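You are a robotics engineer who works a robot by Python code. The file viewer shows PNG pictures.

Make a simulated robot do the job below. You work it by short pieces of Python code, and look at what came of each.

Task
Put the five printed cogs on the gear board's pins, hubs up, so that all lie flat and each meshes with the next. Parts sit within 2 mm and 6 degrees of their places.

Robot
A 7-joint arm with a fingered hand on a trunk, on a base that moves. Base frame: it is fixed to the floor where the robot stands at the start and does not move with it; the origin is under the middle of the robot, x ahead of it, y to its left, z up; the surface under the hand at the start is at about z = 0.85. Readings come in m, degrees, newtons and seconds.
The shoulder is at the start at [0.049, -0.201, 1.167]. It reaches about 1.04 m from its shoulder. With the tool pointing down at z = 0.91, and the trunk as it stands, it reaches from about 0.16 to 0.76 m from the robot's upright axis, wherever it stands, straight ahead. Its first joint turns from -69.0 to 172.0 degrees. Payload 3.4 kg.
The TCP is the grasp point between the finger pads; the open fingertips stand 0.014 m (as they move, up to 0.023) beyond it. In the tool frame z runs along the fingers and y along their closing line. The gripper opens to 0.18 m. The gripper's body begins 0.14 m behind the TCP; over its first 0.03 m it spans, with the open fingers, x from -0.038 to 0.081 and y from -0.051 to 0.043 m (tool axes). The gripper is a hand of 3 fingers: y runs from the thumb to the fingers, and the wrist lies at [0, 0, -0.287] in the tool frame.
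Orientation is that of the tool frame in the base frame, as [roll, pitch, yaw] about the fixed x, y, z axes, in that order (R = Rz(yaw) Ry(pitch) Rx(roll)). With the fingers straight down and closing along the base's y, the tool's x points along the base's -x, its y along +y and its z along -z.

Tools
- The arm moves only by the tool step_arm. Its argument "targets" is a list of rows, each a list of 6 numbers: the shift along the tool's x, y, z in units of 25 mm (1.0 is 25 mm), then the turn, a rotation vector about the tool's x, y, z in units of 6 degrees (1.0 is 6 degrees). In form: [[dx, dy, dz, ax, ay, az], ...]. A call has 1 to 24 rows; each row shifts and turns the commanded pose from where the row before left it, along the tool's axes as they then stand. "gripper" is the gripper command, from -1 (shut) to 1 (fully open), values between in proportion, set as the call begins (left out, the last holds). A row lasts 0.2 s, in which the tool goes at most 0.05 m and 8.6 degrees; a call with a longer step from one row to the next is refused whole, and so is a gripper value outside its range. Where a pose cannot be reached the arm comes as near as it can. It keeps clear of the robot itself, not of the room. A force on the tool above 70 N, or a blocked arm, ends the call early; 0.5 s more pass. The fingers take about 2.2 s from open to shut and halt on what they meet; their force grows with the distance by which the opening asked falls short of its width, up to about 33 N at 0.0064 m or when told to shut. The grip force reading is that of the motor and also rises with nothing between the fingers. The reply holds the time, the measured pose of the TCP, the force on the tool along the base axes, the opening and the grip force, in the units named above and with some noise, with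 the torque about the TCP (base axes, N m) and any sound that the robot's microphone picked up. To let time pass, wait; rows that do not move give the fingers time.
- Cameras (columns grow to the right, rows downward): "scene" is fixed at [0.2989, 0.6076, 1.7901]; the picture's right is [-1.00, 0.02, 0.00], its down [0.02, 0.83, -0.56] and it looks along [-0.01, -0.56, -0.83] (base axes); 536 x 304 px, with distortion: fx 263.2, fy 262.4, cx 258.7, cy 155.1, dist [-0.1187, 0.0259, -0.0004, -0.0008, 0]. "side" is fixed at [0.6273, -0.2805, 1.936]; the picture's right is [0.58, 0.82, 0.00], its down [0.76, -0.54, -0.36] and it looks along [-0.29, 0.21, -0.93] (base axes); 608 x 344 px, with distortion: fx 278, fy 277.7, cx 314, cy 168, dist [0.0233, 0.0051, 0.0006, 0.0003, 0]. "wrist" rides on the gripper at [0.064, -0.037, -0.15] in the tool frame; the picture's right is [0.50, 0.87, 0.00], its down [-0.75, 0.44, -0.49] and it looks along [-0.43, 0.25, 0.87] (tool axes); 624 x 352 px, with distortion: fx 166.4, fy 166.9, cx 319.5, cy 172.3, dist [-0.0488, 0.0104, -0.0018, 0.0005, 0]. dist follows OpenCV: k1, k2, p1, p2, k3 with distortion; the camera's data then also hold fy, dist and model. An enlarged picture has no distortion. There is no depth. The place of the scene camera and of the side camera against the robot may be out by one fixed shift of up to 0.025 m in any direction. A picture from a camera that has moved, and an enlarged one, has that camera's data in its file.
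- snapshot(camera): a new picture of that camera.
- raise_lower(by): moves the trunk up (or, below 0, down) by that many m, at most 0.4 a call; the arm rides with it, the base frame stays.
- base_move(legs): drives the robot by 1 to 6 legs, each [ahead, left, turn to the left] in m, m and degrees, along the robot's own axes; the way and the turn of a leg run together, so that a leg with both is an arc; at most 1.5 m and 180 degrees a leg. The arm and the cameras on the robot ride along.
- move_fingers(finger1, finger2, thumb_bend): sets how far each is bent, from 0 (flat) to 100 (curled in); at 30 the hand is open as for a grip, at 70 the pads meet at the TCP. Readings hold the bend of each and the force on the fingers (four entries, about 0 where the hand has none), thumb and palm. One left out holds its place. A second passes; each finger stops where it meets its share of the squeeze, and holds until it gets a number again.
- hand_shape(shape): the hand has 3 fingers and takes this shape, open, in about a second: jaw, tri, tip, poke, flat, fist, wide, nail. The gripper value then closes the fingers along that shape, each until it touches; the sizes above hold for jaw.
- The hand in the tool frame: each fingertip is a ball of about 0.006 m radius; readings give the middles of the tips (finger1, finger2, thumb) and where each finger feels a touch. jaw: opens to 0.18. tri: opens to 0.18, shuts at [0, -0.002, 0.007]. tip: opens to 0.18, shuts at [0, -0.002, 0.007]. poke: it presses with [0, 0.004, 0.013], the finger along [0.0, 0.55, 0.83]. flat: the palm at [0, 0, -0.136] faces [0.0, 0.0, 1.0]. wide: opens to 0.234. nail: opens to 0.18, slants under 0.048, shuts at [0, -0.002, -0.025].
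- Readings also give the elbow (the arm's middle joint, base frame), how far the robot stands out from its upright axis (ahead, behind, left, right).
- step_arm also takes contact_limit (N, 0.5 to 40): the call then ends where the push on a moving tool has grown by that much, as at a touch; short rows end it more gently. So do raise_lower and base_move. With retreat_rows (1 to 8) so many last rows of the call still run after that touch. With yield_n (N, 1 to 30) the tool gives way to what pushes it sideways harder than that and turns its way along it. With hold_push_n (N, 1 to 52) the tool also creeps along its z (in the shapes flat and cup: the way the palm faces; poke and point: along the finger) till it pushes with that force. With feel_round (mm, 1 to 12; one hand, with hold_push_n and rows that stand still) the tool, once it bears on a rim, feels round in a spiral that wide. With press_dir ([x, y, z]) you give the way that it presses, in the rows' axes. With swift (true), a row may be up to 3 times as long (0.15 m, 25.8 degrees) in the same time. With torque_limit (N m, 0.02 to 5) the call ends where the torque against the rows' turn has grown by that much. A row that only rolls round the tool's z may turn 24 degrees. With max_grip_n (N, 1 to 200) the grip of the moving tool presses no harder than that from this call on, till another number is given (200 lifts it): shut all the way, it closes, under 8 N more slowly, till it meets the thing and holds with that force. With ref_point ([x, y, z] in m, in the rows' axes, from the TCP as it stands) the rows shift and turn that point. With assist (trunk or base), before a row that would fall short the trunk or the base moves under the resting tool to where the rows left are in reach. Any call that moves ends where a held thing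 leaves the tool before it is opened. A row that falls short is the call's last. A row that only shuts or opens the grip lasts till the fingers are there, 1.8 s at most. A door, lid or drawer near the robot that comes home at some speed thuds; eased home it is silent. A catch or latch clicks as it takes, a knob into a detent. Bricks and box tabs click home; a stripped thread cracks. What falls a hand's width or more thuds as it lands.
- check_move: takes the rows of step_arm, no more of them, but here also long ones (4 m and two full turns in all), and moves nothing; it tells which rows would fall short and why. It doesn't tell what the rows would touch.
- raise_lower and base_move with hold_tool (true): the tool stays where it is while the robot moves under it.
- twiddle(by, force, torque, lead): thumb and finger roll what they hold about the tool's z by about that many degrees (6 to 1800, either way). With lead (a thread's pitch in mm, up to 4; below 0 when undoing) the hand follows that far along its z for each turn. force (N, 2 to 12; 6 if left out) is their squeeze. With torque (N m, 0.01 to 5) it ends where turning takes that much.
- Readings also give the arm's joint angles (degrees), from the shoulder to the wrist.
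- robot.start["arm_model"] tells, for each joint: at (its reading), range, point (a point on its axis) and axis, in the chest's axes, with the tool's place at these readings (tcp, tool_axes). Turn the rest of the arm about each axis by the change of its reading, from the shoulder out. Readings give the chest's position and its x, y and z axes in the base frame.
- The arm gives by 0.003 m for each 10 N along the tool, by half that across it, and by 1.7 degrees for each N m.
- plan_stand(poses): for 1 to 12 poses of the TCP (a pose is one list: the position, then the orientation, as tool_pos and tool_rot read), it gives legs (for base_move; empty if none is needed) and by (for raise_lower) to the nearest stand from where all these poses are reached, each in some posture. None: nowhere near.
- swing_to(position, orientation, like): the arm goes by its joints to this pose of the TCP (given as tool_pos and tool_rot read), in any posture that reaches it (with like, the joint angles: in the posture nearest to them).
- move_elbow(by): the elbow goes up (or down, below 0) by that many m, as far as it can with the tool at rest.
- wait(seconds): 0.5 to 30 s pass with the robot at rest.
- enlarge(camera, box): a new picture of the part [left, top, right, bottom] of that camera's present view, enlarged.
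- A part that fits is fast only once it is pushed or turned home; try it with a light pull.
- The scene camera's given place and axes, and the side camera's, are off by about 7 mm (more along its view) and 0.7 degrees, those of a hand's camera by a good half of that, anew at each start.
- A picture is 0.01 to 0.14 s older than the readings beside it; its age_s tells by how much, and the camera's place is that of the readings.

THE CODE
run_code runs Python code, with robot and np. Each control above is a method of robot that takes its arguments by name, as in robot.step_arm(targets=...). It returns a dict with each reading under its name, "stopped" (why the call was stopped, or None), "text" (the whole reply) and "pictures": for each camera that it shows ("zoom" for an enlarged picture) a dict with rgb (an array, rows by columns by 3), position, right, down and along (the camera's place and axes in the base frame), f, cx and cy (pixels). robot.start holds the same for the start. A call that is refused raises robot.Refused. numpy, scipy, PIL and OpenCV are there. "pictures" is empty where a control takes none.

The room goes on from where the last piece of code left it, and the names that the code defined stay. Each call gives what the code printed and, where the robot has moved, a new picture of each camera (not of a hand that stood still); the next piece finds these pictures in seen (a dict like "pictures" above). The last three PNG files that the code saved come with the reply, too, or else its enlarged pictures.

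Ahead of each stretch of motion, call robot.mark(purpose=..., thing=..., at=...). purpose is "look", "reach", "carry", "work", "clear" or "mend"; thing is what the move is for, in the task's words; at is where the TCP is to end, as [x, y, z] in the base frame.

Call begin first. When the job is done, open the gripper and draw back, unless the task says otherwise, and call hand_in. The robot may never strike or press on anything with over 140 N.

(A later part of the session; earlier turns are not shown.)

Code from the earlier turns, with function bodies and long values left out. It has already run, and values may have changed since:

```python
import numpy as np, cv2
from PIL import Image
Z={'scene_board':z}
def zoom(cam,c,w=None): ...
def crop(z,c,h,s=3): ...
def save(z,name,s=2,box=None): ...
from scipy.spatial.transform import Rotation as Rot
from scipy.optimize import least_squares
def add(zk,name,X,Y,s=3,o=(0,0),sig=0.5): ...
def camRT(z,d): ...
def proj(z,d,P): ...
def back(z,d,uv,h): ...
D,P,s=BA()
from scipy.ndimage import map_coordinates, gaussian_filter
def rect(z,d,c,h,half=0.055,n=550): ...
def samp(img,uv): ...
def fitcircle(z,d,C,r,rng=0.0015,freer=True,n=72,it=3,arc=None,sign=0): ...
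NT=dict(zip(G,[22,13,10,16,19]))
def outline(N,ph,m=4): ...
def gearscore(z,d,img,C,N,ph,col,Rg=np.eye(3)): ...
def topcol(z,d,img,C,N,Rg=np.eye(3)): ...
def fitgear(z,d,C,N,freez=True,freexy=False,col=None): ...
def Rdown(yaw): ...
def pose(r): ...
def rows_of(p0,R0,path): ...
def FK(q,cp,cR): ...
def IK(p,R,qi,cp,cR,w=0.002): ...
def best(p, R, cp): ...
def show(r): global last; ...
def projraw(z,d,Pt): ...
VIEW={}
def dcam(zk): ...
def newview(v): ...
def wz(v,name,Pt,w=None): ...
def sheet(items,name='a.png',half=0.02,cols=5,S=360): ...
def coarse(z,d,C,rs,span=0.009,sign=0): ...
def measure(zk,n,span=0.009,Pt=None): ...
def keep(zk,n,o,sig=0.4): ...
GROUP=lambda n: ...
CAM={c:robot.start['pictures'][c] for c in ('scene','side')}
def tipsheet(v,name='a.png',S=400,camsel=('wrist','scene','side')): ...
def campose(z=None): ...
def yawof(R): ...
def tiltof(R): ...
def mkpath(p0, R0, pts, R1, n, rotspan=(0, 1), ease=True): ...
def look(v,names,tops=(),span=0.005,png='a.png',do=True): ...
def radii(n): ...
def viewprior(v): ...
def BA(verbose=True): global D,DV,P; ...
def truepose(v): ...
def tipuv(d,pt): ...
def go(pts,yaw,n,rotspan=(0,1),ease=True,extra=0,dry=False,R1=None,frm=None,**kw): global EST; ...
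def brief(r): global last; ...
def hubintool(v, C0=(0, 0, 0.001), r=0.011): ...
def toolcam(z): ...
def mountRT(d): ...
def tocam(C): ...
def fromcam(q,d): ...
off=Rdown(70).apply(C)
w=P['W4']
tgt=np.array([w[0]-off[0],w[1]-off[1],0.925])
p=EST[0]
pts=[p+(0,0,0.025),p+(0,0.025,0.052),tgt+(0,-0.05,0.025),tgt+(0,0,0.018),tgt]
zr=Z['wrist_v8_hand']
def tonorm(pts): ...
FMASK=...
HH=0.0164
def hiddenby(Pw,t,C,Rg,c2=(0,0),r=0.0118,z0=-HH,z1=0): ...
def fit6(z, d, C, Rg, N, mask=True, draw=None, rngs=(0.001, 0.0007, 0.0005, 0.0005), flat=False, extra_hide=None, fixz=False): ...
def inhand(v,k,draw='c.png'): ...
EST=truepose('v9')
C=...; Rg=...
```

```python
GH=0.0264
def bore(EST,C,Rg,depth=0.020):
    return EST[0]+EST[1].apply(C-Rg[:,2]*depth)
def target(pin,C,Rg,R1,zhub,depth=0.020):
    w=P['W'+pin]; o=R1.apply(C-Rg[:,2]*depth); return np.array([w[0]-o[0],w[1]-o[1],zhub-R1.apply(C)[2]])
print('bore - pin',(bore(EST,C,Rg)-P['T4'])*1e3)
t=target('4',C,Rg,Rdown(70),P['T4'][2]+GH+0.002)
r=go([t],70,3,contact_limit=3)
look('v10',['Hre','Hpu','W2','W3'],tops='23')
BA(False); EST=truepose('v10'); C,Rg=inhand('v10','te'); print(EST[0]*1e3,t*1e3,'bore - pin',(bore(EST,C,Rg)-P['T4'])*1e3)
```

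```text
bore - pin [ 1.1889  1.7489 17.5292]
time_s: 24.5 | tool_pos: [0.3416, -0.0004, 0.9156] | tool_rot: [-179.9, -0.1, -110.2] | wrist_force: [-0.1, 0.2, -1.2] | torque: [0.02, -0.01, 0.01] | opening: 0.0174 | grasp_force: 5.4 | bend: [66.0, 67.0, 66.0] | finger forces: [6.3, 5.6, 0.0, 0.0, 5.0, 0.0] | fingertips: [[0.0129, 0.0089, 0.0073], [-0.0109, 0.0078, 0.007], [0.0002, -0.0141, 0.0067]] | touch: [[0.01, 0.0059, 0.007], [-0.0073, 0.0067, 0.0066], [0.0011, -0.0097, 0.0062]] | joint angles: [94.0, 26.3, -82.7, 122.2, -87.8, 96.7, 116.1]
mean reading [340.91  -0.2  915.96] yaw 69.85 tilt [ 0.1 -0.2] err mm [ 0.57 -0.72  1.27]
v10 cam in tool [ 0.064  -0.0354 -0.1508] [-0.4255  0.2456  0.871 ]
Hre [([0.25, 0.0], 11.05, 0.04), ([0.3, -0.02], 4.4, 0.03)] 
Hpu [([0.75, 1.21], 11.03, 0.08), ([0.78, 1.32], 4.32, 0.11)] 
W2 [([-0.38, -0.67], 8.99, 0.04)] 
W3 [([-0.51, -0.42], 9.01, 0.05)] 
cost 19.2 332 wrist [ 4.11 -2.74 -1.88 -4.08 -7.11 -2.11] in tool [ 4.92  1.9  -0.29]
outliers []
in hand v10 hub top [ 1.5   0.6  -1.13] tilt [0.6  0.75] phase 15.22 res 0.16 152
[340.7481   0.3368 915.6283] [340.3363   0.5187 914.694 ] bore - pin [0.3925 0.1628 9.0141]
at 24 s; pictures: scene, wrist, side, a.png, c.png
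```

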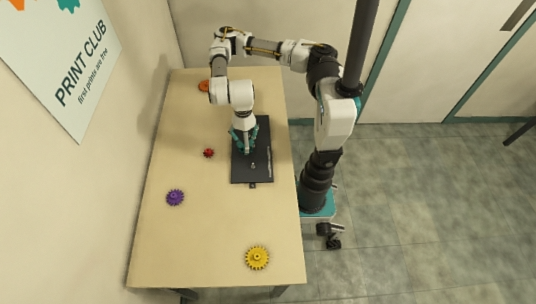

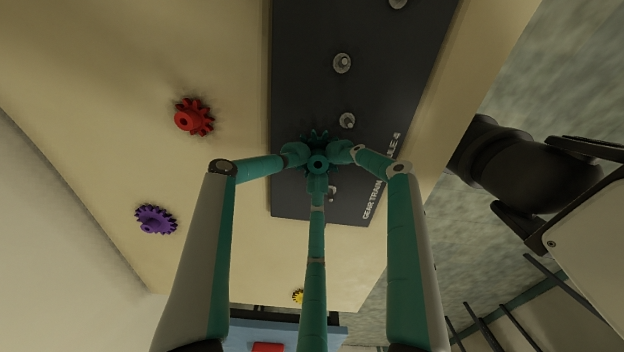

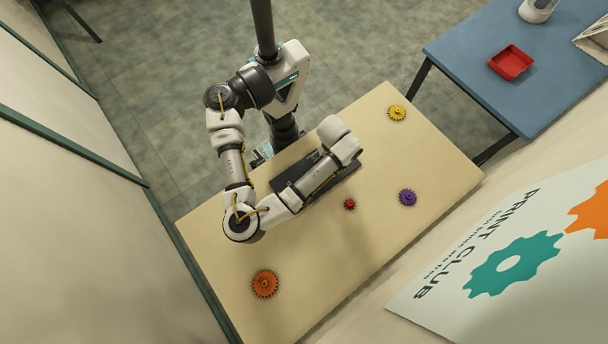

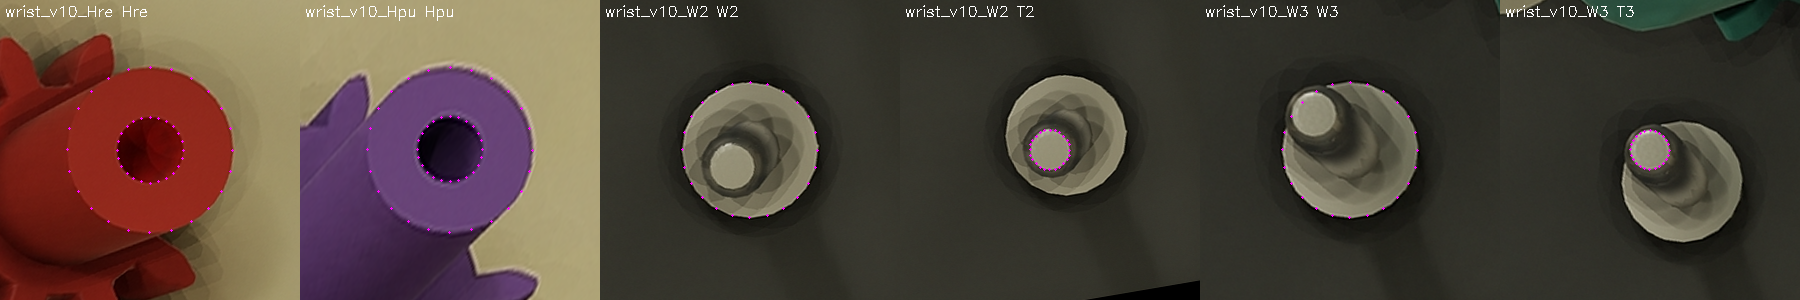

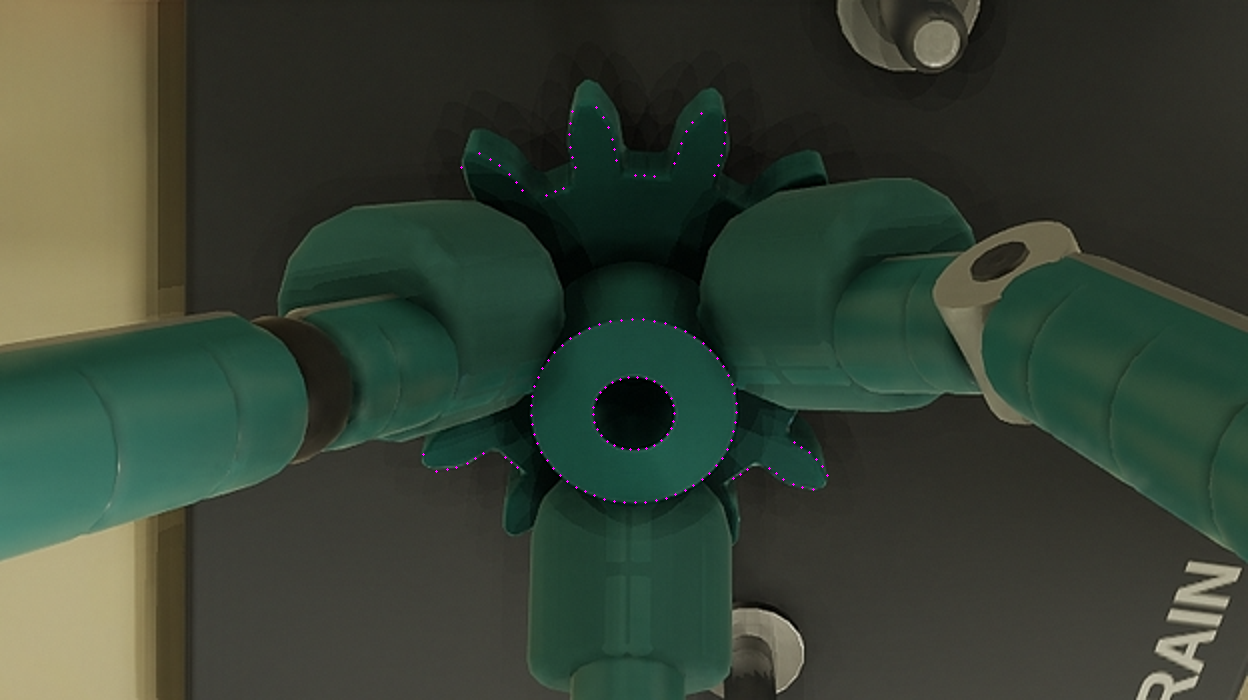

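```python
t=target('4',C,Rg,Rdown(69.85),P['W4'][2]+GH-0.001)
r=go([t],69.85,7,contact_limit=4)
look('v11',['Hre','Hpu','W2','W3'],tops='23')
BA(False); EST=truepose('v11'); C,Rg=inhand('v11','te'); print(EST[0]*1e3,t*1e3,'bore - pin',(bore(EST,C,Rg)-P['T4'])*1e3,'hub top over washer',(bore(EST,C,Rg,0)-P['W4'])*1e3)
```

```text
time_s: 26.4 | tool_pos: [0.3401, -0.0002, 0.8901] | tool_rot: [-179.9, -0.1, -109.7] | wrist_force: [0.8, 0.5, 0.1] | torque: [-0.04, 0.0, 0.03] | opening: 0.0179 | grasp_force: 6.0 | bend: [66.0, 67.0, 66.0] | finger forces: [6.4, 5.6, 0.0, 0.0, 4.8, 0.0] | fingertips: [[0.0133, 0.0075, 0.0068], [-0.0119, 0.0065, 0.0069], [0.0002, -0.0141, 0.0067]] | touch: [[0.0094, 0.006, 0.0071], [-0.008, 0.006, 0.007], [0.0009, -0.0099, 0.0069]] | joint angles: [91.6, 26.7, -84.7, 122.5, -91.0, 95.2, 115.4]
mean reading [340.31   0.15 890.52] yaw 70.26 tilt [-0.   -0.12] err mm [-0.07  0.02  0.99]
v11 cam in tool [ 0.0633 -0.0373 -0.1508] [-0.4264  0.2468  0.8702]
Hre [([1.92, 1.24], 11.08, 0.02), ([1.94, 1.26], 4.41, 0.02)] 
Hpu [([3.3, 3.39], 11.09, 0.07), ([3.28, 3.4], 4.39, 0.08)] 
W2 [([0.32, 0.53], 9.02, 0.03)] 
W3 [([0.21, 0.97], 9.03, 0.03)] 
cost 20.3 350 wrist [ 4.11 -2.75 -1.87 -4.11 -7.08 -1.93] in tool [ 4.92  1.9  -0.28]
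outliers []
in hand v11 hub top [ 1.1   0.27 -1.19] tilt [0.82 0.57] phase 16.56 res 0.22 158
[340.0826  -0.1156 889.5913] [340.382    0.126  889.5284] bore - pin [  0.0686   0.0262 -17.0683] hub top over washer [-0.2178 -0.1364 25.4213]
at 26 s; pictures: scene, wrist, side, a.png, c.png
```

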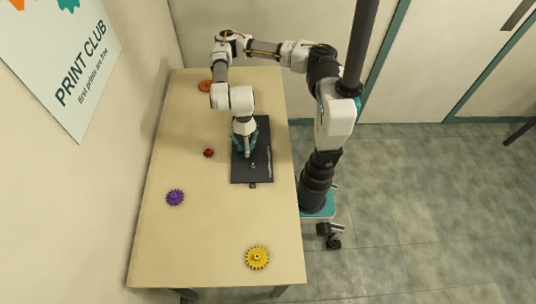

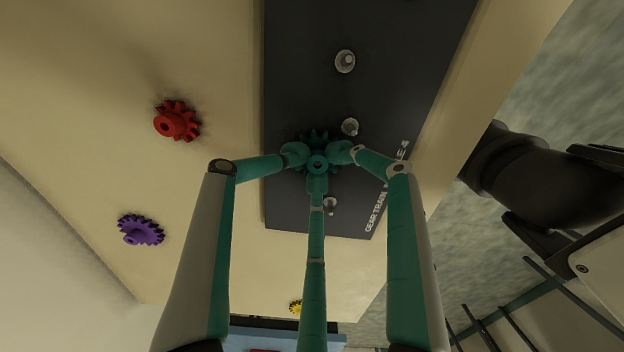

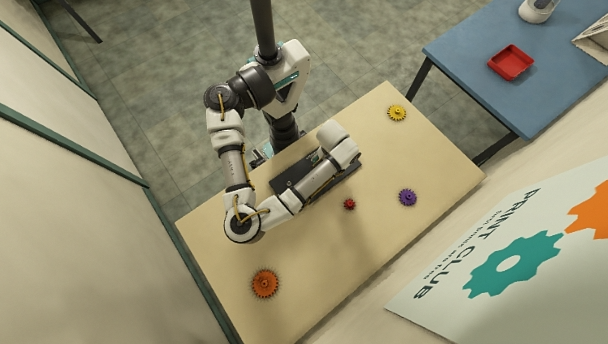

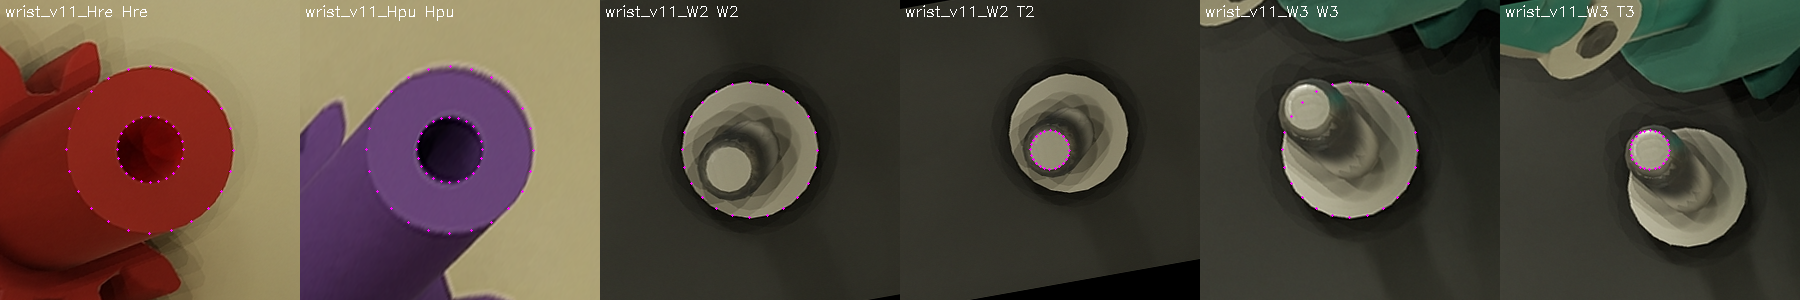

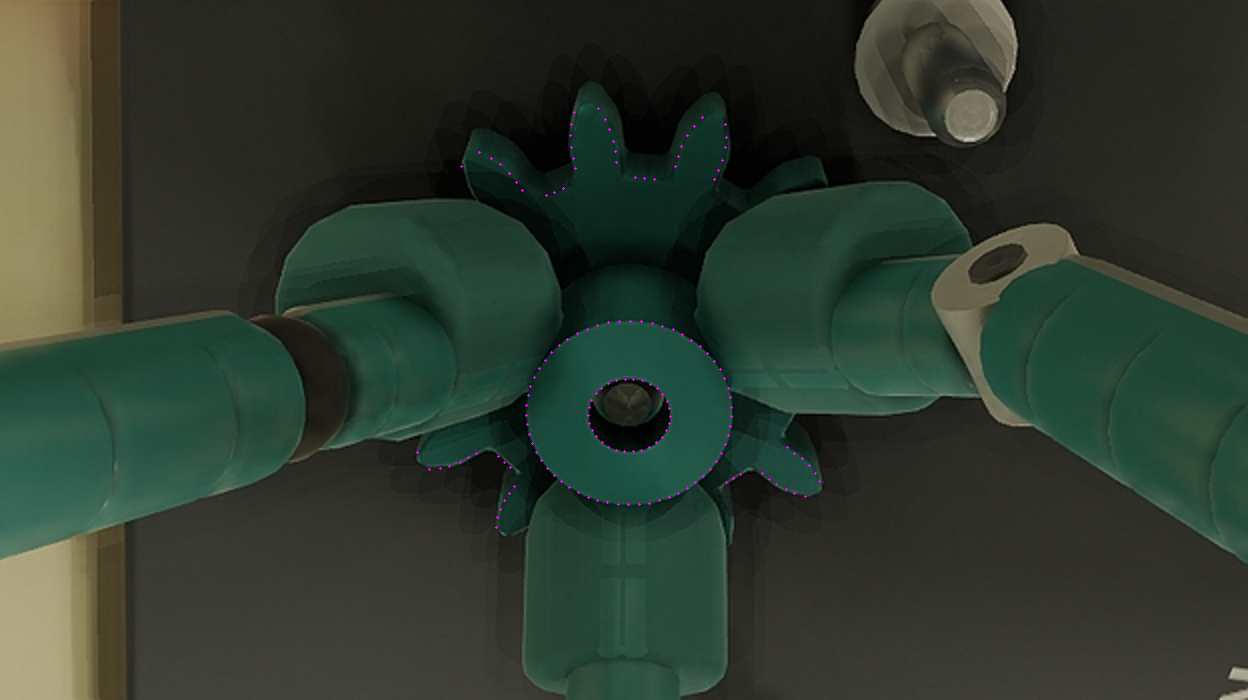

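```python
r=go([EST[0]+(0,0,-0.003)],70.1,3,contact_limit=3,ease=False)
look('v12',['Hre','Hpu','W2','W3'],tops='23')
BA(False); EST=truepose('v12'); C,Rg=inhand('v12','te'); print(EST[0]*1e3,'hub top over washer',(bore(EST,C,Rg,0)-P['W4'])*1e3)
```

```text
time_s: 27.9 | tool_pos: [0.3412, 0.0011, 0.8884] | tool_rot: [179.9, -0.1, -110.2] | wrist_force: [-0.2, -0.4, 0.6] | torque: [0.02, -0.01, -0.02] | opening: 0.0182 | grasp_force: 5.5 | bend: [66.0, 67.0, 66.0] | finger forces: [6.7, 5.2, 0.0, 0.0, 5.3, 0.0] | fingertips: [[0.0133, 0.0075, 0.0068], [-0.0119, 0.0065, 0.0069], [0.0002, -0.0141, 0.0067]] | touch: [[0.0103, 0.0057, 0.007], [-0.0077, 0.0055, 0.007], [0.0014, -0.0098, 0.0074]] | joint angles: [91.5, 26.7, -84.7, 122.5, -91.1, 95.1, 115.6] | stopped in row 3: the force on the tool changed by as much as was asked; the commanded pose now lies on the row's line, as far along as the tool got
mean reading [340.64   0.3  888.12] yaw 69.9 tilt [-0.15 -0.08] err mm [0.56 0.41 1.53]
v12 cam in tool [ 0.0658 -0.0367 -0.1494] [-0.4256  0.2472  0.8705]
Hre [([-0.66, -0.91], 10.94, 0.02), ([-0.63, -0.89], 4.36, 0.02)] 
Hpu [([-1.16, -1.99], 10.9, 0.07), ([-1.14, -1.95], 4.32, 0.09)] 
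W2 [([-0.11, -0.5], 8.93, 0.04)] 
W3 [([-0.01, -0.67], 8.93, 0.03)] 
cost 21.0 368 wrist [ 4.13 -2.75 -1.87 -4.11 -7.2  -1.79] in tool [ 4.93  1.92 -0.27]
outliers []
in hand v12 hub top [ 1.1   0.12 -1.4 ] tilt [0.21 0.13] phase 16.14 res 0.2 156
[340.2778   0.1004 888.3311] hub top over washer [ 0.0202 -0.0215 24.432 ]
at 28 s; pictures: scene, wrist, side, a.png, c.png
```

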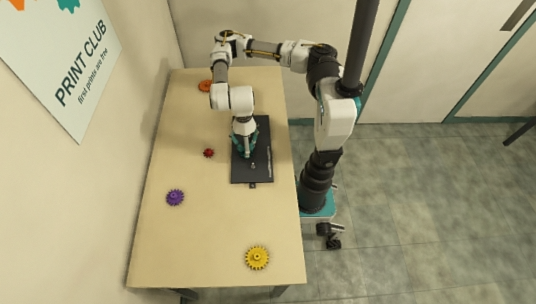

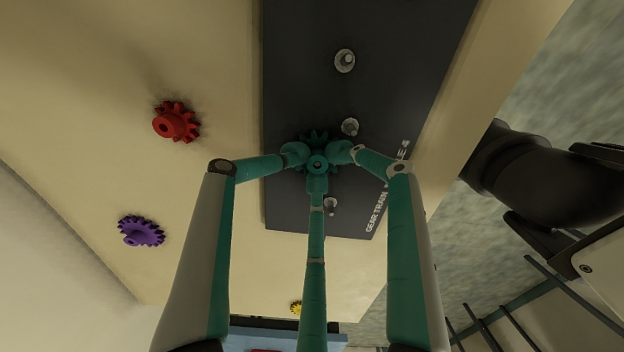

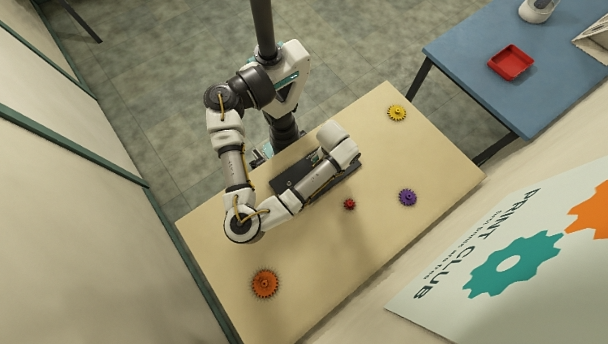

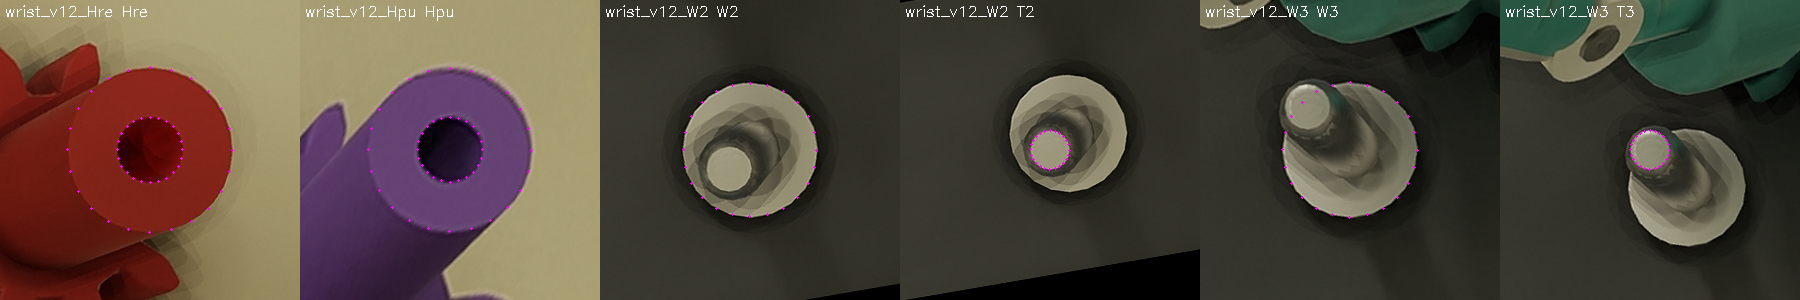

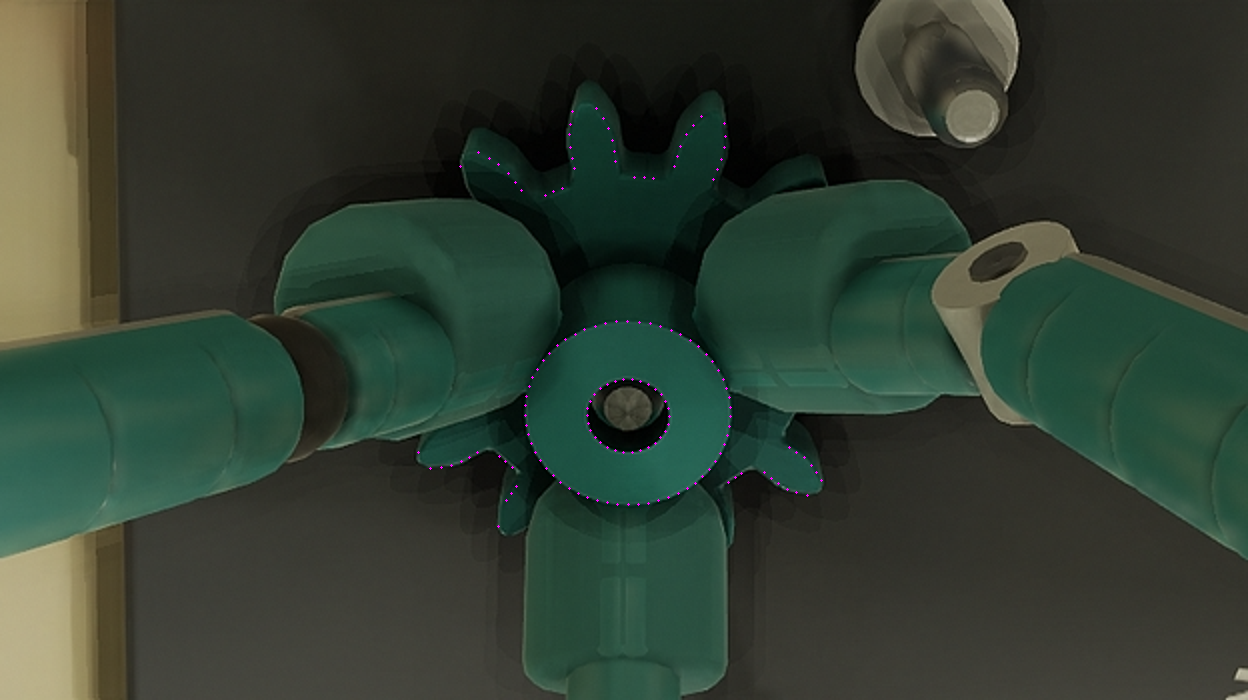

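```python
GH=0.0244
GOPEN=0.038/0.09-1; GSHUT=0.013/0.09-1
robot.mark(purpose='clear',thing='teal cog',at=[float(v) for v in EST[0]+(0,0,0.03)])
brief(robot.step_arm(targets=[[0.]*6]*2,gripper=GOPEN))
h=P['Hor']; p=EST[0]
robot.mark(purpose='reach',thing='orange cog',at=[float(v) for v in h])
pts=[p+(0,0,0.035),p+(0.01,-0.02,0.065),h+(-0.03,0.06,0.075),h+(0,0,0.055),h+(0,0,0.026)]
go(pts,105,18,dry=True)
r=go(pts,105,18,rotspan=(0.12,0.85),extra=1)
```

```text
time_s: 29.2 | tool_pos: [0.3411, 0.0012, 0.8882] | tool_rot: [179.9, -0.1, -110.1] | wrist_force: [-0.9, 1.1, 0.7] | mean force: [0.07, -0.1, 0.46] | torque: [0.0, -0.02, -0.02] | opening: 0.0391 | grasp_force: 0.1 | bend: [62.0, 62.0, 61.0] | finger forces: [0.0, 0.0, 0.0, 0.0, 0.0, 0.1] | fingertips: [[0.0207, 0.0134, 0.0072], [-0.0206, 0.0124, 0.0078], [0.0002, -0.0247, 0.0067]] | joint angles: [91.5, 26.7, -84.7, 122.5, -91.1, 95.1, 115.6]
max step mm 32.92268571602644 deg 2.192211510457584
every row is in reach
fingertips at the last pose, as now bent (base frame): [[0.54, -0.453, 0.895], [0.53, -0.412, 0.895], [0.571, -0.422, 0.895]]
time_s: 33.3 | tool_pos: [0.5457, -0.4294, 0.9026] | tool_rot: [-179.9, 0.0, -74.9] | wrist_force: [-0.4, 0.1, -0.5] | torque: [0.01, 0.01, 0.01] | opening: 0.0388 | grasp_force: 0.0 | bend: [62.0, 62.0, 61.0] | finger forces: [0.0, 0.0, 0.0, 0.1, 0.0, 0.1] | fingertips: [[0.0207, 0.0134, 0.0072], [-0.0206, 0.0124, 0.0078], [0.0002, -0.0247, 0.0067]] | joint angles: [89.2, 69.6, -77.5, 85.6, -93.0, 96.3, 0.4]
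mean reading [ 545.35 -429.09  902.66] yaw 105.1 tilt [ 0.08 -0.  ] err mm [-1.61 -0.54  0.36]
at 33 s; pictures: scene, wrist, side
```

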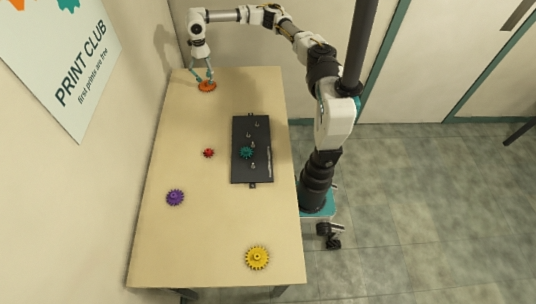

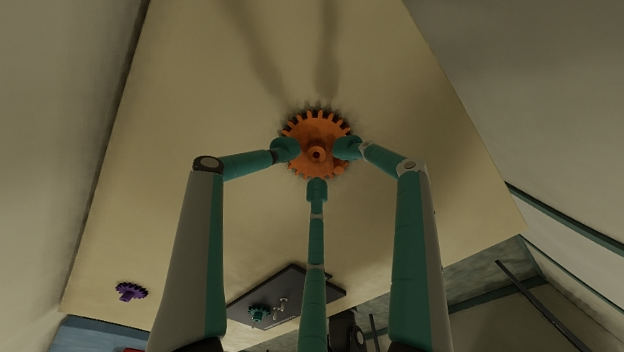

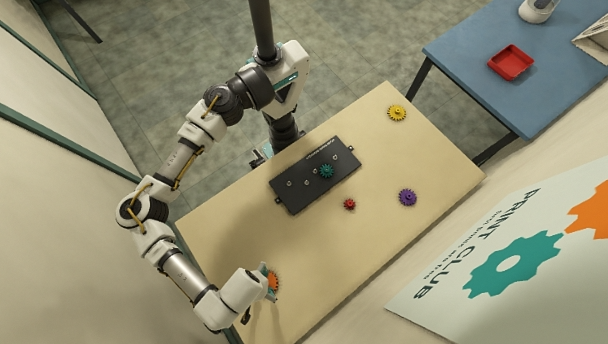

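```python
PH={}
def placed(pin,k,tag,camsel=('side','scene'),png=None):
    C0=P['W'+pin]+(0,0,GH); out=[]
    for c in camsel:
        zk='%s_%s_G%s'%(c,tag,pin)
        Z[zk]=zoom(c,projraw(CAM[c],D[c],C0))
        z=Z[zk]; d=dcam(zk)
        _,ph,sc=fitgear(z,d,C0-(0,0,HH),NT[k],freez=False,freexy=True)
        C,Rg,e,m=fit6(z,d,C0,Rot.from_rotvec([0,0,np.radians(ph)]).as_matrix(),NT[k],mask=False,flat=True,fixz=True,rngs=(0.001,0.0008),draw=png and c+png)
        ph2=np.degrees(np.arctan2(Rg[1,0],Rg[0,0]))%(360/NT[k])
        print(k,c,'phase',round(ph,2),round(ph2,2),'score',round(sc,2),'offset',np.round((C-C0)*1e3,2)); out.append(ph2)
    return out
PH['te']=placed('4','te','a')
look('v13',['Hor','Hpu'])
BA(False); EST=truepose('v13'); h=P['Hor']; print(EST[0]*1e3,h*1e3,hubintool('v13',(0,0,0.026)))
save(Z['wrist_v13_hand'],'c.png',2)
```

```text
te side phase 12.0 12.06 score 0.9 offset [-0.33 -0.18 -0.  ]
te scene phase 12.16 12.08 score 0.89 offset [ 0.06 -0.93 -0.  ]
v13 cam in tool [ 0.0632 -0.0365 -0.1501] [-0.4261  0.2465  0.8705]
Hor [([-1.63, 0.92], 10.96, 0.02), ([-1.63, 0.9], 4.36, 0.02)] 
Hpu [([-1.49, -2.33], 10.92, 0.19), ([-1.62, -2.15], 4.28, 0.18)] 
cost 22.2 378 wrist [ 4.25 -2.81 -1.9  -4.24 -7.52 -1.65] in tool [ 5.05  2.   -0.27]
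outliers []
[ 546.1818 -429.5191  902.7289] [ 546.5659 -428.4841  876.4753] (array([-0.0014, -0.0004,  0.0274]), np.float64(0.004384451141447712), np.float64(0.03438733527144), np.float64(0.025526762245569875))
at 33 s; pictures: a.png, c.png
```

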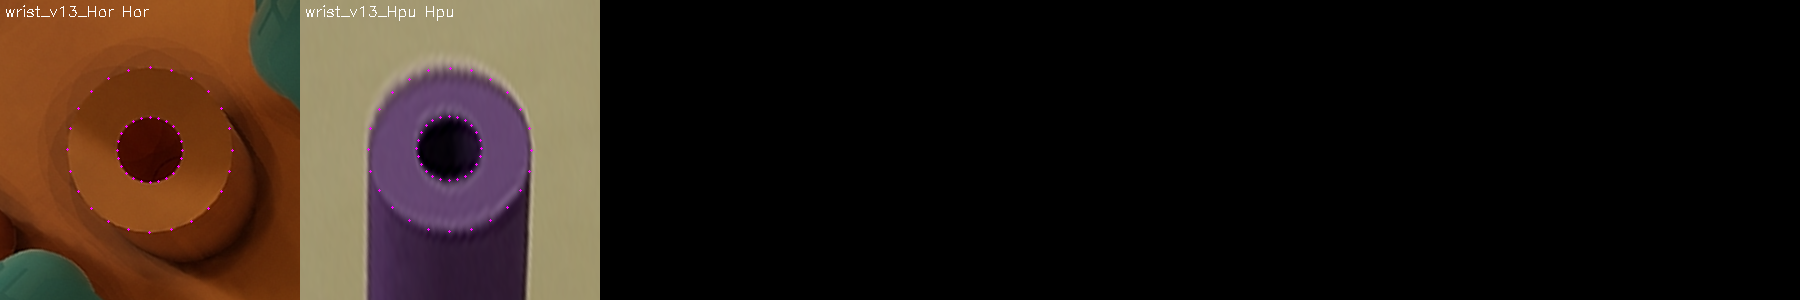

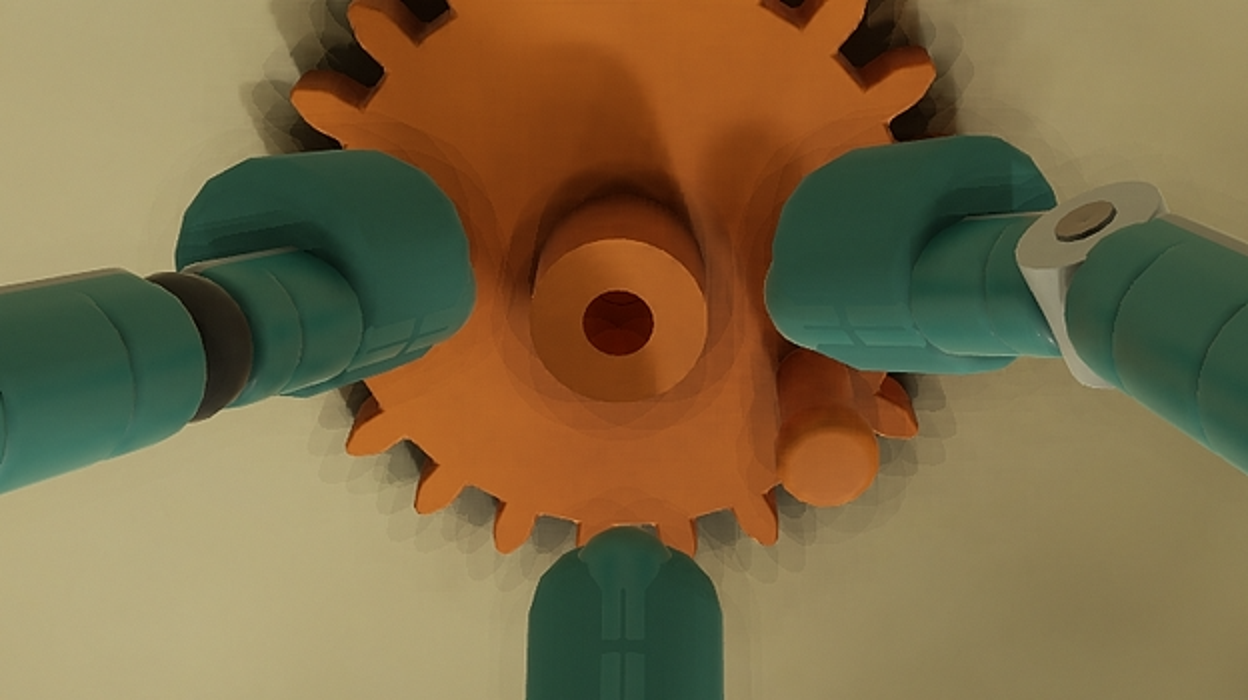

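```python
def grasp(n,yaw,k,v):
    global C,Rg
    h=P[n]; t=h-Rdown(yaw).apply([0.0003,0.0002,-0.0012])
    r=go([t],yaw,4,contact_limit=4)
    if r['stopped']: return
    r=robot.step_arm(targets=[[0.]*6]*2,gripper=GSHUT,max_grip_n=6); brief(r)
    newview(v); C,Rg=inhand(v,k)
grasp('Hor',105,'or','v14')
```

```text
time_s: 35.0 | tool_pos: [0.5494, -0.4268, 0.8752] | tool_rot: [-179.9, 0.0, -74.9] | wrist_force: [0.0, -0.8, -0.1] | torque: [0.0, 0.01, -0.01] | opening: 0.0388 | grasp_force: 0.0 | bend: [62.0, 62.0, 61.0] | finger forces: [0.0, 0.1, 0.0, 0.0, 0.0, 0.0] | fingertips: [[0.0207, 0.0134, 0.0072], [-0.0206, 0.0124, 0.0078], [0.0002, -0.0247, 0.0067]] | joint angles: [86.5, 69.5, -78.2, 85.7, -93.8, 93.0, 0.7]
mean reading [ 548.98 -427.21  875.39] yaw 105.18 tilt [ 0.09 -0.03] err mm [2.29 0.93 0.12]
time_s: 36.1 | tool_pos: [0.5496, -0.4267, 0.8749] | tool_rot: [-179.9, 0.0, -74.9] | wrist_force: [0.3, 0.8, 0.5] | mean force: [-0.19, 0.15, -0.25] | torque: [-0.01, 0.01, -0.01] | opening: 0.0209 | grasp_force: 6.4 | bend: [66.0, 67.0, 65.0] | finger forces: [4.9, 4.5, 0.0, 0.1, 3.9, 0.0] | fingertips: [[0.0123, 0.0067, 0.0076], [-0.0116, 0.0058, 0.0072], [0.0, -0.015, 0.0053]] | touch: [[0.0104, 0.0065, 0.0065], [-0.0076, 0.005, 0.0071], [0.0012, -0.0106, 0.0064]] | joint angles: [86.5, 69.4, -78.2, 85.7, -93.8, 92.9, 0.7]
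v14 cam in tool [ 0.0645 -0.0361 -0.1505] [-0.4253  0.247   0.8707]
in hand v14 hub top [ 0.49  0.18 -0.71] tilt [ 0.13 -0.17] phase 10.36 res 0.22 303
at 36 s; pictures: scene, wrist, side, c.png
```

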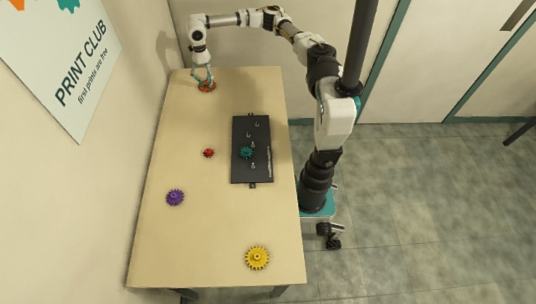

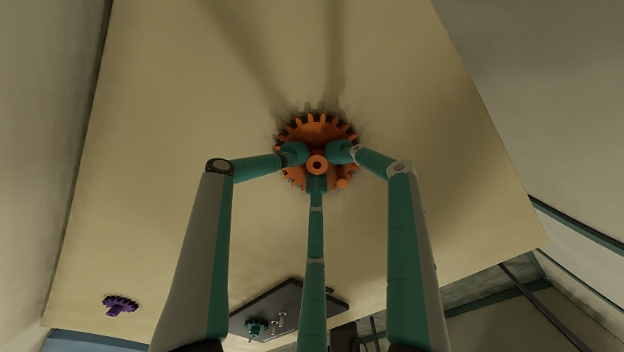

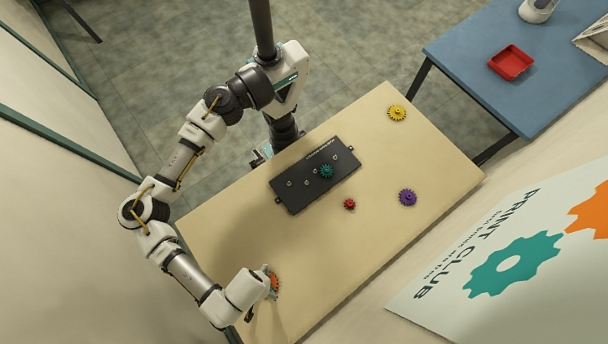

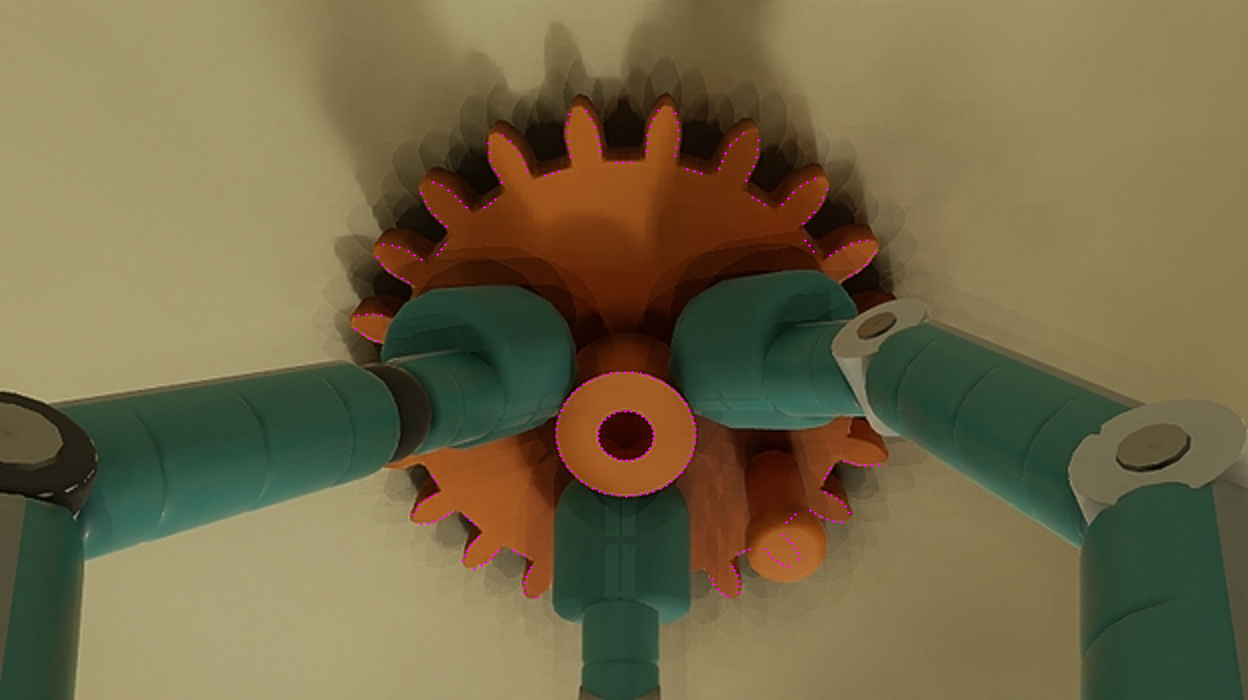

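```python
def meshphase(pinA,kA,phA,pinB,kB):
    dv=P['W'+pinB]-P['W'+pinA]; th=np.degrees(np.arctan2(dv[1],dv[0])); pA=360/NT[kA]; pB=360/NT[kB]
    a=((th-phA)/pA)%1; b=(0.5-a)%1
    return (th+180-b*pB)%pB
def worldphase(R,Rg): x=R.apply(Rg[:,0]); return np.degrees(np.arctan2(x[1],x[0]))
def meshyaw(want,k,Rg,near):
    p=360/NT[k]; return near+((want-worldphase(Rdown(near),Rg)+p/2)%p-p/2)
want=meshphase('4','te',np.mean(PH['te']),'5','or'); yaw=meshyaw(want,'or',Rg,98); print(want,yaw)
# where is the hand really?
P['G4']=P['W4']+(0,0,GH)
_r2=radii
def radii(n): return {'H':[0.011,0.0043],'G':[0.011,0.0043],'W':[0.009],'T':[0.0026]}[n[0]]
for n in ['Hpu','G4','W2','W3']:
    zk=wz('v14',n,P[n]); 
    if zk:
        o=measure(zk,n,0.006); print(n,[(np.round((c-P[n])[:2]*1e3,2).tolist(),round(float(r*1e3),2),round(float(e),2)) for c,r,e in o])
print(campose()[0], VIEW['v14']['read'][0])
save(zoom('side',(265,284)),'b.png',2)
zk='side_x_or'; Z[zk]=zoom('side',(265,284))
print(fitgear(Z[zk],D['side'],P['Hor']-(0,0,HH),22,freez=False,freexy=True),fitgear(Z['side_or'],D['side'],P['Hor']-(0,0,HH),22,freez=False,freexy=True))
```

```text
1.1894488686875881 93.36503654199825
Hpu [([0.51, 4.27], 11.08, 0.19), ([0.42, 4.42], 4.35, 0.19)]
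G4 [([-3.08, 6.44], 11.13, 0.18), ([-2.98, 6.51], 4.32, 0.15)]
W2 [([-1.53, 3.15], 9.05, 0.13)]
W3 [([-1.74, 3.64], 9.07, 0.11)]
[ 0.5488 -0.4275  0.8754] [ 0.5496 -0.4267  0.8749]
(array([ 0.5472, -0.4282,  0.8601]), np.float64(12.119754038802435), np.float64(0.31266957875481366)) (array([ 0.5466, -0.4283,  0.8601]), np.float64(14.686386661154353), np.float64(0.9911229495241153))
at 36 s; pictures: b.png
```

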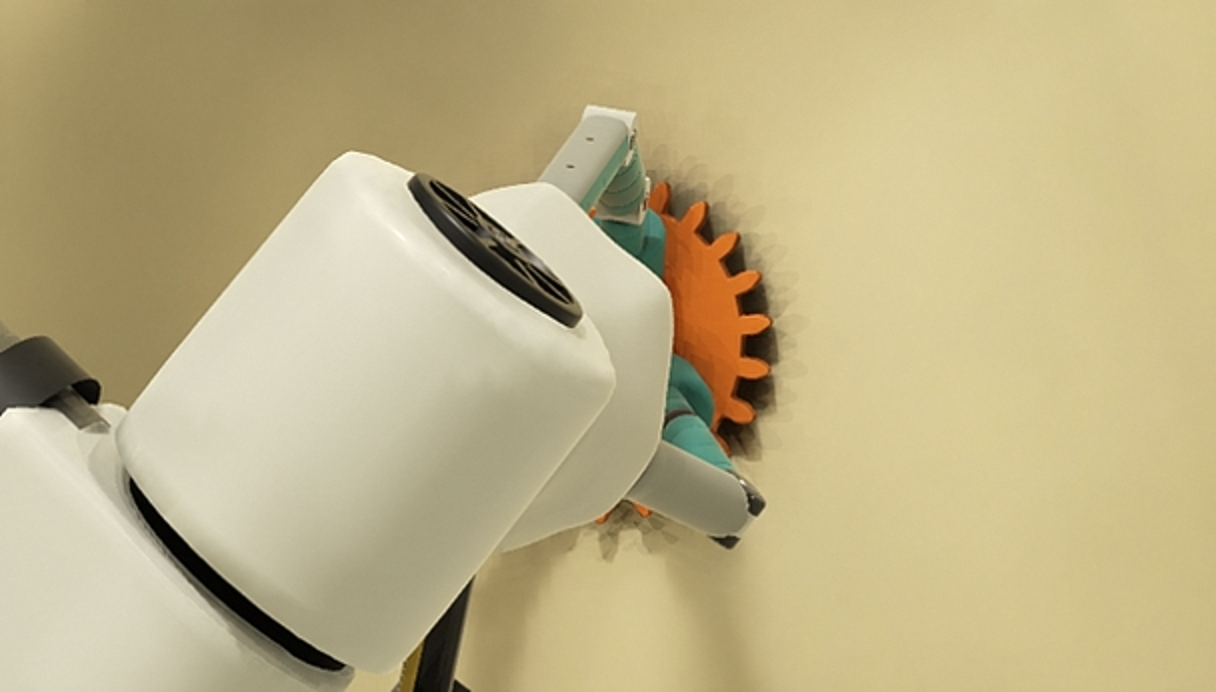

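```python
def carry(pin,k,yaw,n,v,zc=0.950,back=0.06,hover=0.007):
    global C,Rg
    t=target(pin,C,Rg,Rdown(yaw),P['T'+pin][2]+GH+hover)
    p=EST[0]; u=(t-p)*(1,1,0); u/=np.linalg.norm(u)
    pts=[np.r_[p[:2],max(p[2]+0.02,zc-0.03)],np.r_[p[:2]+u[:2]*0.03,zc+0.003],np.r_[t[:2]-u[:2]*back,zc+0.003],np.r_[t[:2],zc-0.01],t]
    go(pts,yaw,n,rotspan=(0.1,0.85),extra=1,dry=True)
    return pts
robot.mark(purpose='carry',thing='orange cog',at=[float(v) for v in P['W5']+(0,0,GH-0.001)])
C0,Rg0=C,Rg
r=go([EST[0]+(0,0,0.018)],105,3)
newview('v15'); C,Rg=inhand('v15','or')
if not r['stopped'] and np.linalg.norm(C-C0)<0.001 and np.abs(Rg[:2,2]).max()<0.035:
    yaw=meshyaw(want,'or',Rg,98)
    pts=carry('5','or',yaw,23,'v16')
    r=go(pts,yaw,23,rotspan=(0.1,0.85),extra=1)
```

```text
time_s: 37.2 | tool_pos: [0.5478, -0.4286, 0.8913] | tool_rot: [-179.9, 0.0, -74.9] | wrist_force: [0.9, 0.1, -0.3] | torque: [0.01, 0.0, -0.01] | opening: 0.0208 | grasp_force: 6.0 | bend: [66.0, 67.0, 65.0] | finger forces: [5.1, 4.6, 0.0, 0.0, 3.6, 0.0] | fingertips: [[0.0135, 0.0078, 0.0071], [-0.0123, 0.0072, 0.0072], [0.0, -0.015, 0.0053]] | touch: [[0.0103, 0.0056, 0.0068], [-0.0083, 0.0062, 0.0062], [0.0013, -0.0113, 0.0063]] | joint angles: [87.8, 69.3, -77.4, 85.4, -93.5, 95.0, 0.6]
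mean reading [ 548.86 -427.89  891.62] yaw 105.17 tilt [0.19 0.02] err mm [ 2.17  0.25 -1.65]
v15 cam in tool [ 0.0631 -0.0393 -0.1507] [-0.4257  0.2454  0.871 ]
in hand v15 hub top [ 0.79  0.4  -0.87] tilt [0.63 0.14] phase 9.65 res 0.23 304
max step mm 27.717902779687627 deg 0.7833971606206451
every row is in reach
fingertips at the last pose, as now bent (base frame): [[0.306, 0.051, 0.91], [0.306, 0.077, 0.91], [0.328, 0.066, 0.911]]
time_s: 42.5 | tool_pos: [0.3132, 0.0643, 0.9167] | tool_rot: [179.9, 0.4, -87.2] | wrist_force: [-0.3, -0.2, 0.6] | torque: [-0.01, -0.02, 0.0] | opening: 0.0205 | grasp_force: 6.0 | bend: [66.0, 67.0, 65.0] | finger forces: [6.2, 5.1, 0.0, 0.1, 3.3, 0.0] | fingertips: [[0.0126, 0.0081, 0.0052], [-0.0123, 0.0072, 0.0072], [0.0, -0.015, 0.0053]] | touch: [[0.0088, 0.0058, 0.0067], [-0.0074, 0.0057, 0.0077], [0.0013, -0.0113, 0.0063]] | joint angles: [94.8, 14.8, -83.1, 118.7, -87.4, 96.0, 101.2]
mean reading [313.09  64.73 916.97] yaw 92.84 tilt [-0.15  0.3 ] err mm [ 1.03  0.01 -1.48]
at 42 s; pictures: scene, wrist, side, c.png
```

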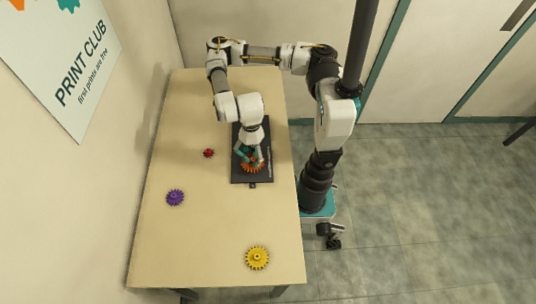

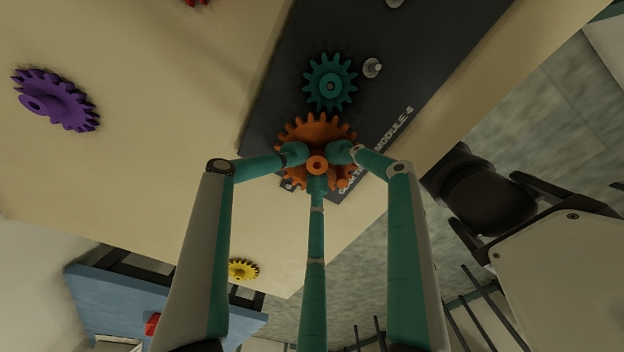

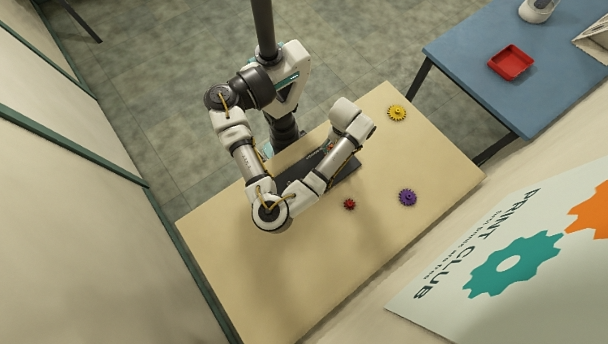

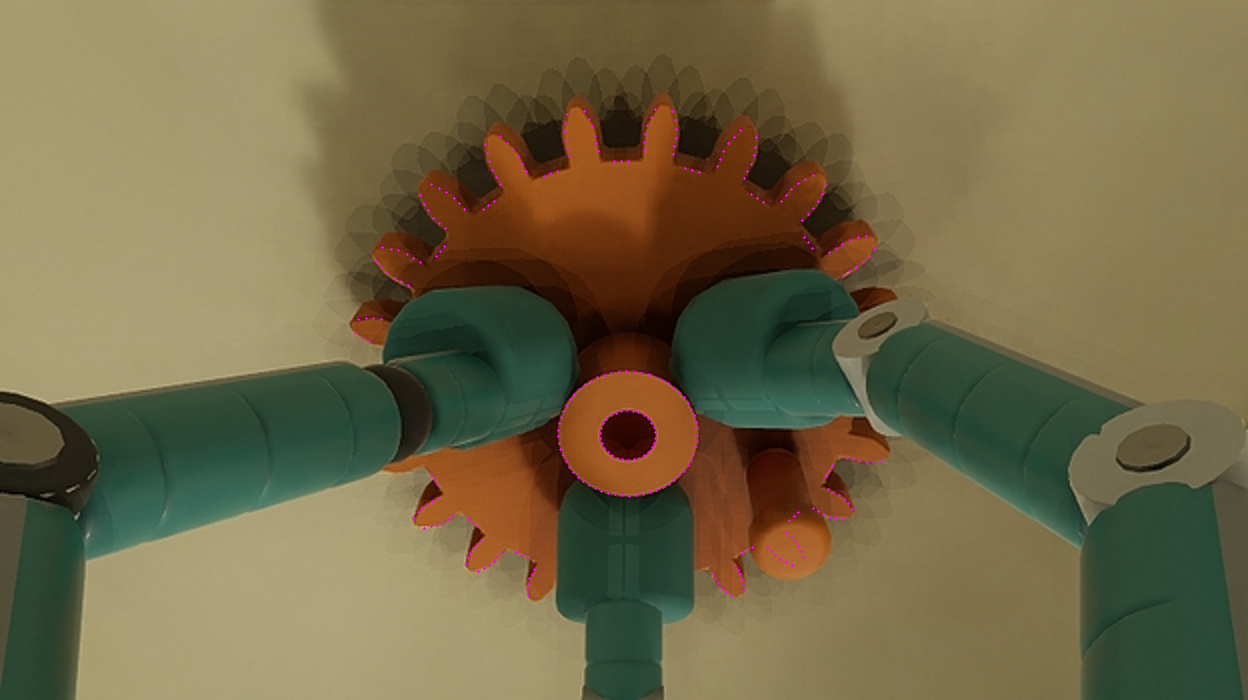

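```python
def wristphase(v,pin,k,draw=None,mask=True):
    zk='wrist_%s_G%sw'%(v,pin)
    C0=P['G'+pin]
    if zk not in Z: wz(v,'G%sw'%pin,C0-(0,0,HH),130 if NT[k]<16 else 180)
    z=Z[zk]; d=dcam(zk)
    _,ph,sc=fitgear(z,d,C0-(0,0,HH),NT[k],freez=False,freexy=False)
    C1,R1,e,m=fit6(z,d,C0,Rot.from_rotvec([0,0,np.radians(ph)]).as_matrix(),NT[k],mask=mask,draw=draw)
    ph2=np.degrees(np.arctan2(R1[1,0],R1[0,0]))%(360/NT[k])
    print(k,'on',pin,'phase',round(ph,2),round(ph2,2),'hub top - washer',np.round((C1-P['W'+pin])*1e3,2),'tilt',np.round(np.degrees(R1[:2,2]),2),'res',round(e,2))
    return ph2
look('v16',['G4','Hpu','Hye','W3'],tops='3')
BA(False); EST=truepose('v16'); C,Rg=inhand('v16','or')
print(EST[0]*1e3,yawof(EST[1]),tiltof(EST[1]),'bore - pin',(bore(EST,C,Rg)-P['T5'])*1e3, 'G4',(P['G4']-P['W4'])*1e3)
ph=wristphase('v16','4','te','b.png')
want=meshphase('4','te',ph,'5','or'); print(want,meshyaw(want,'or',Rg,93))
```

```text
v16 cam in tool [ 0.0629 -0.037  -0.1506] [-0.4249  0.247   0.8709]
G4 [([0.24, -0.39], 10.98, 0.02), ([0.23, -0.38], 4.37, 0.02)] 
Hpu [([-0.31, -0.18], 10.97, 0.05), ([-0.28, -0.14], 4.34, 0.03)] 
Hye [([0.11, -1.24], 10.93, 0.1), ([0.12, -1.25], 4.29, 0.13)] 
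W3 [([0.51, 0.03], 8.93, 0.04)] 
cost 23.4 397 wrist [ 4.25 -2.78 -1.88 -4.16 -7.62 -1.38] in tool [ 5.02  2.01 -0.27]
outliers []
in hand v16 hub top [ 0.22  0.26 -0.9 ] tilt [-0.62 -0.01] phase 10.39 res 0.2 303
[312.7353  65.0558 917.4582] 92.78544872293439 [-0.151   0.3469] bore - pin [ 0.5846  0.6589 10.4652] G4 [-0.0501 -0.3863 26.4657]
te on 4 phase 12.12 12.05 hub top - washer [-0.18 -0.36 24.06] tilt [-0.04 -0.09] res 0.14
1.1603418375845074 93.36766599191056
at 42 s; pictures: a.png, c.png, b.png
```

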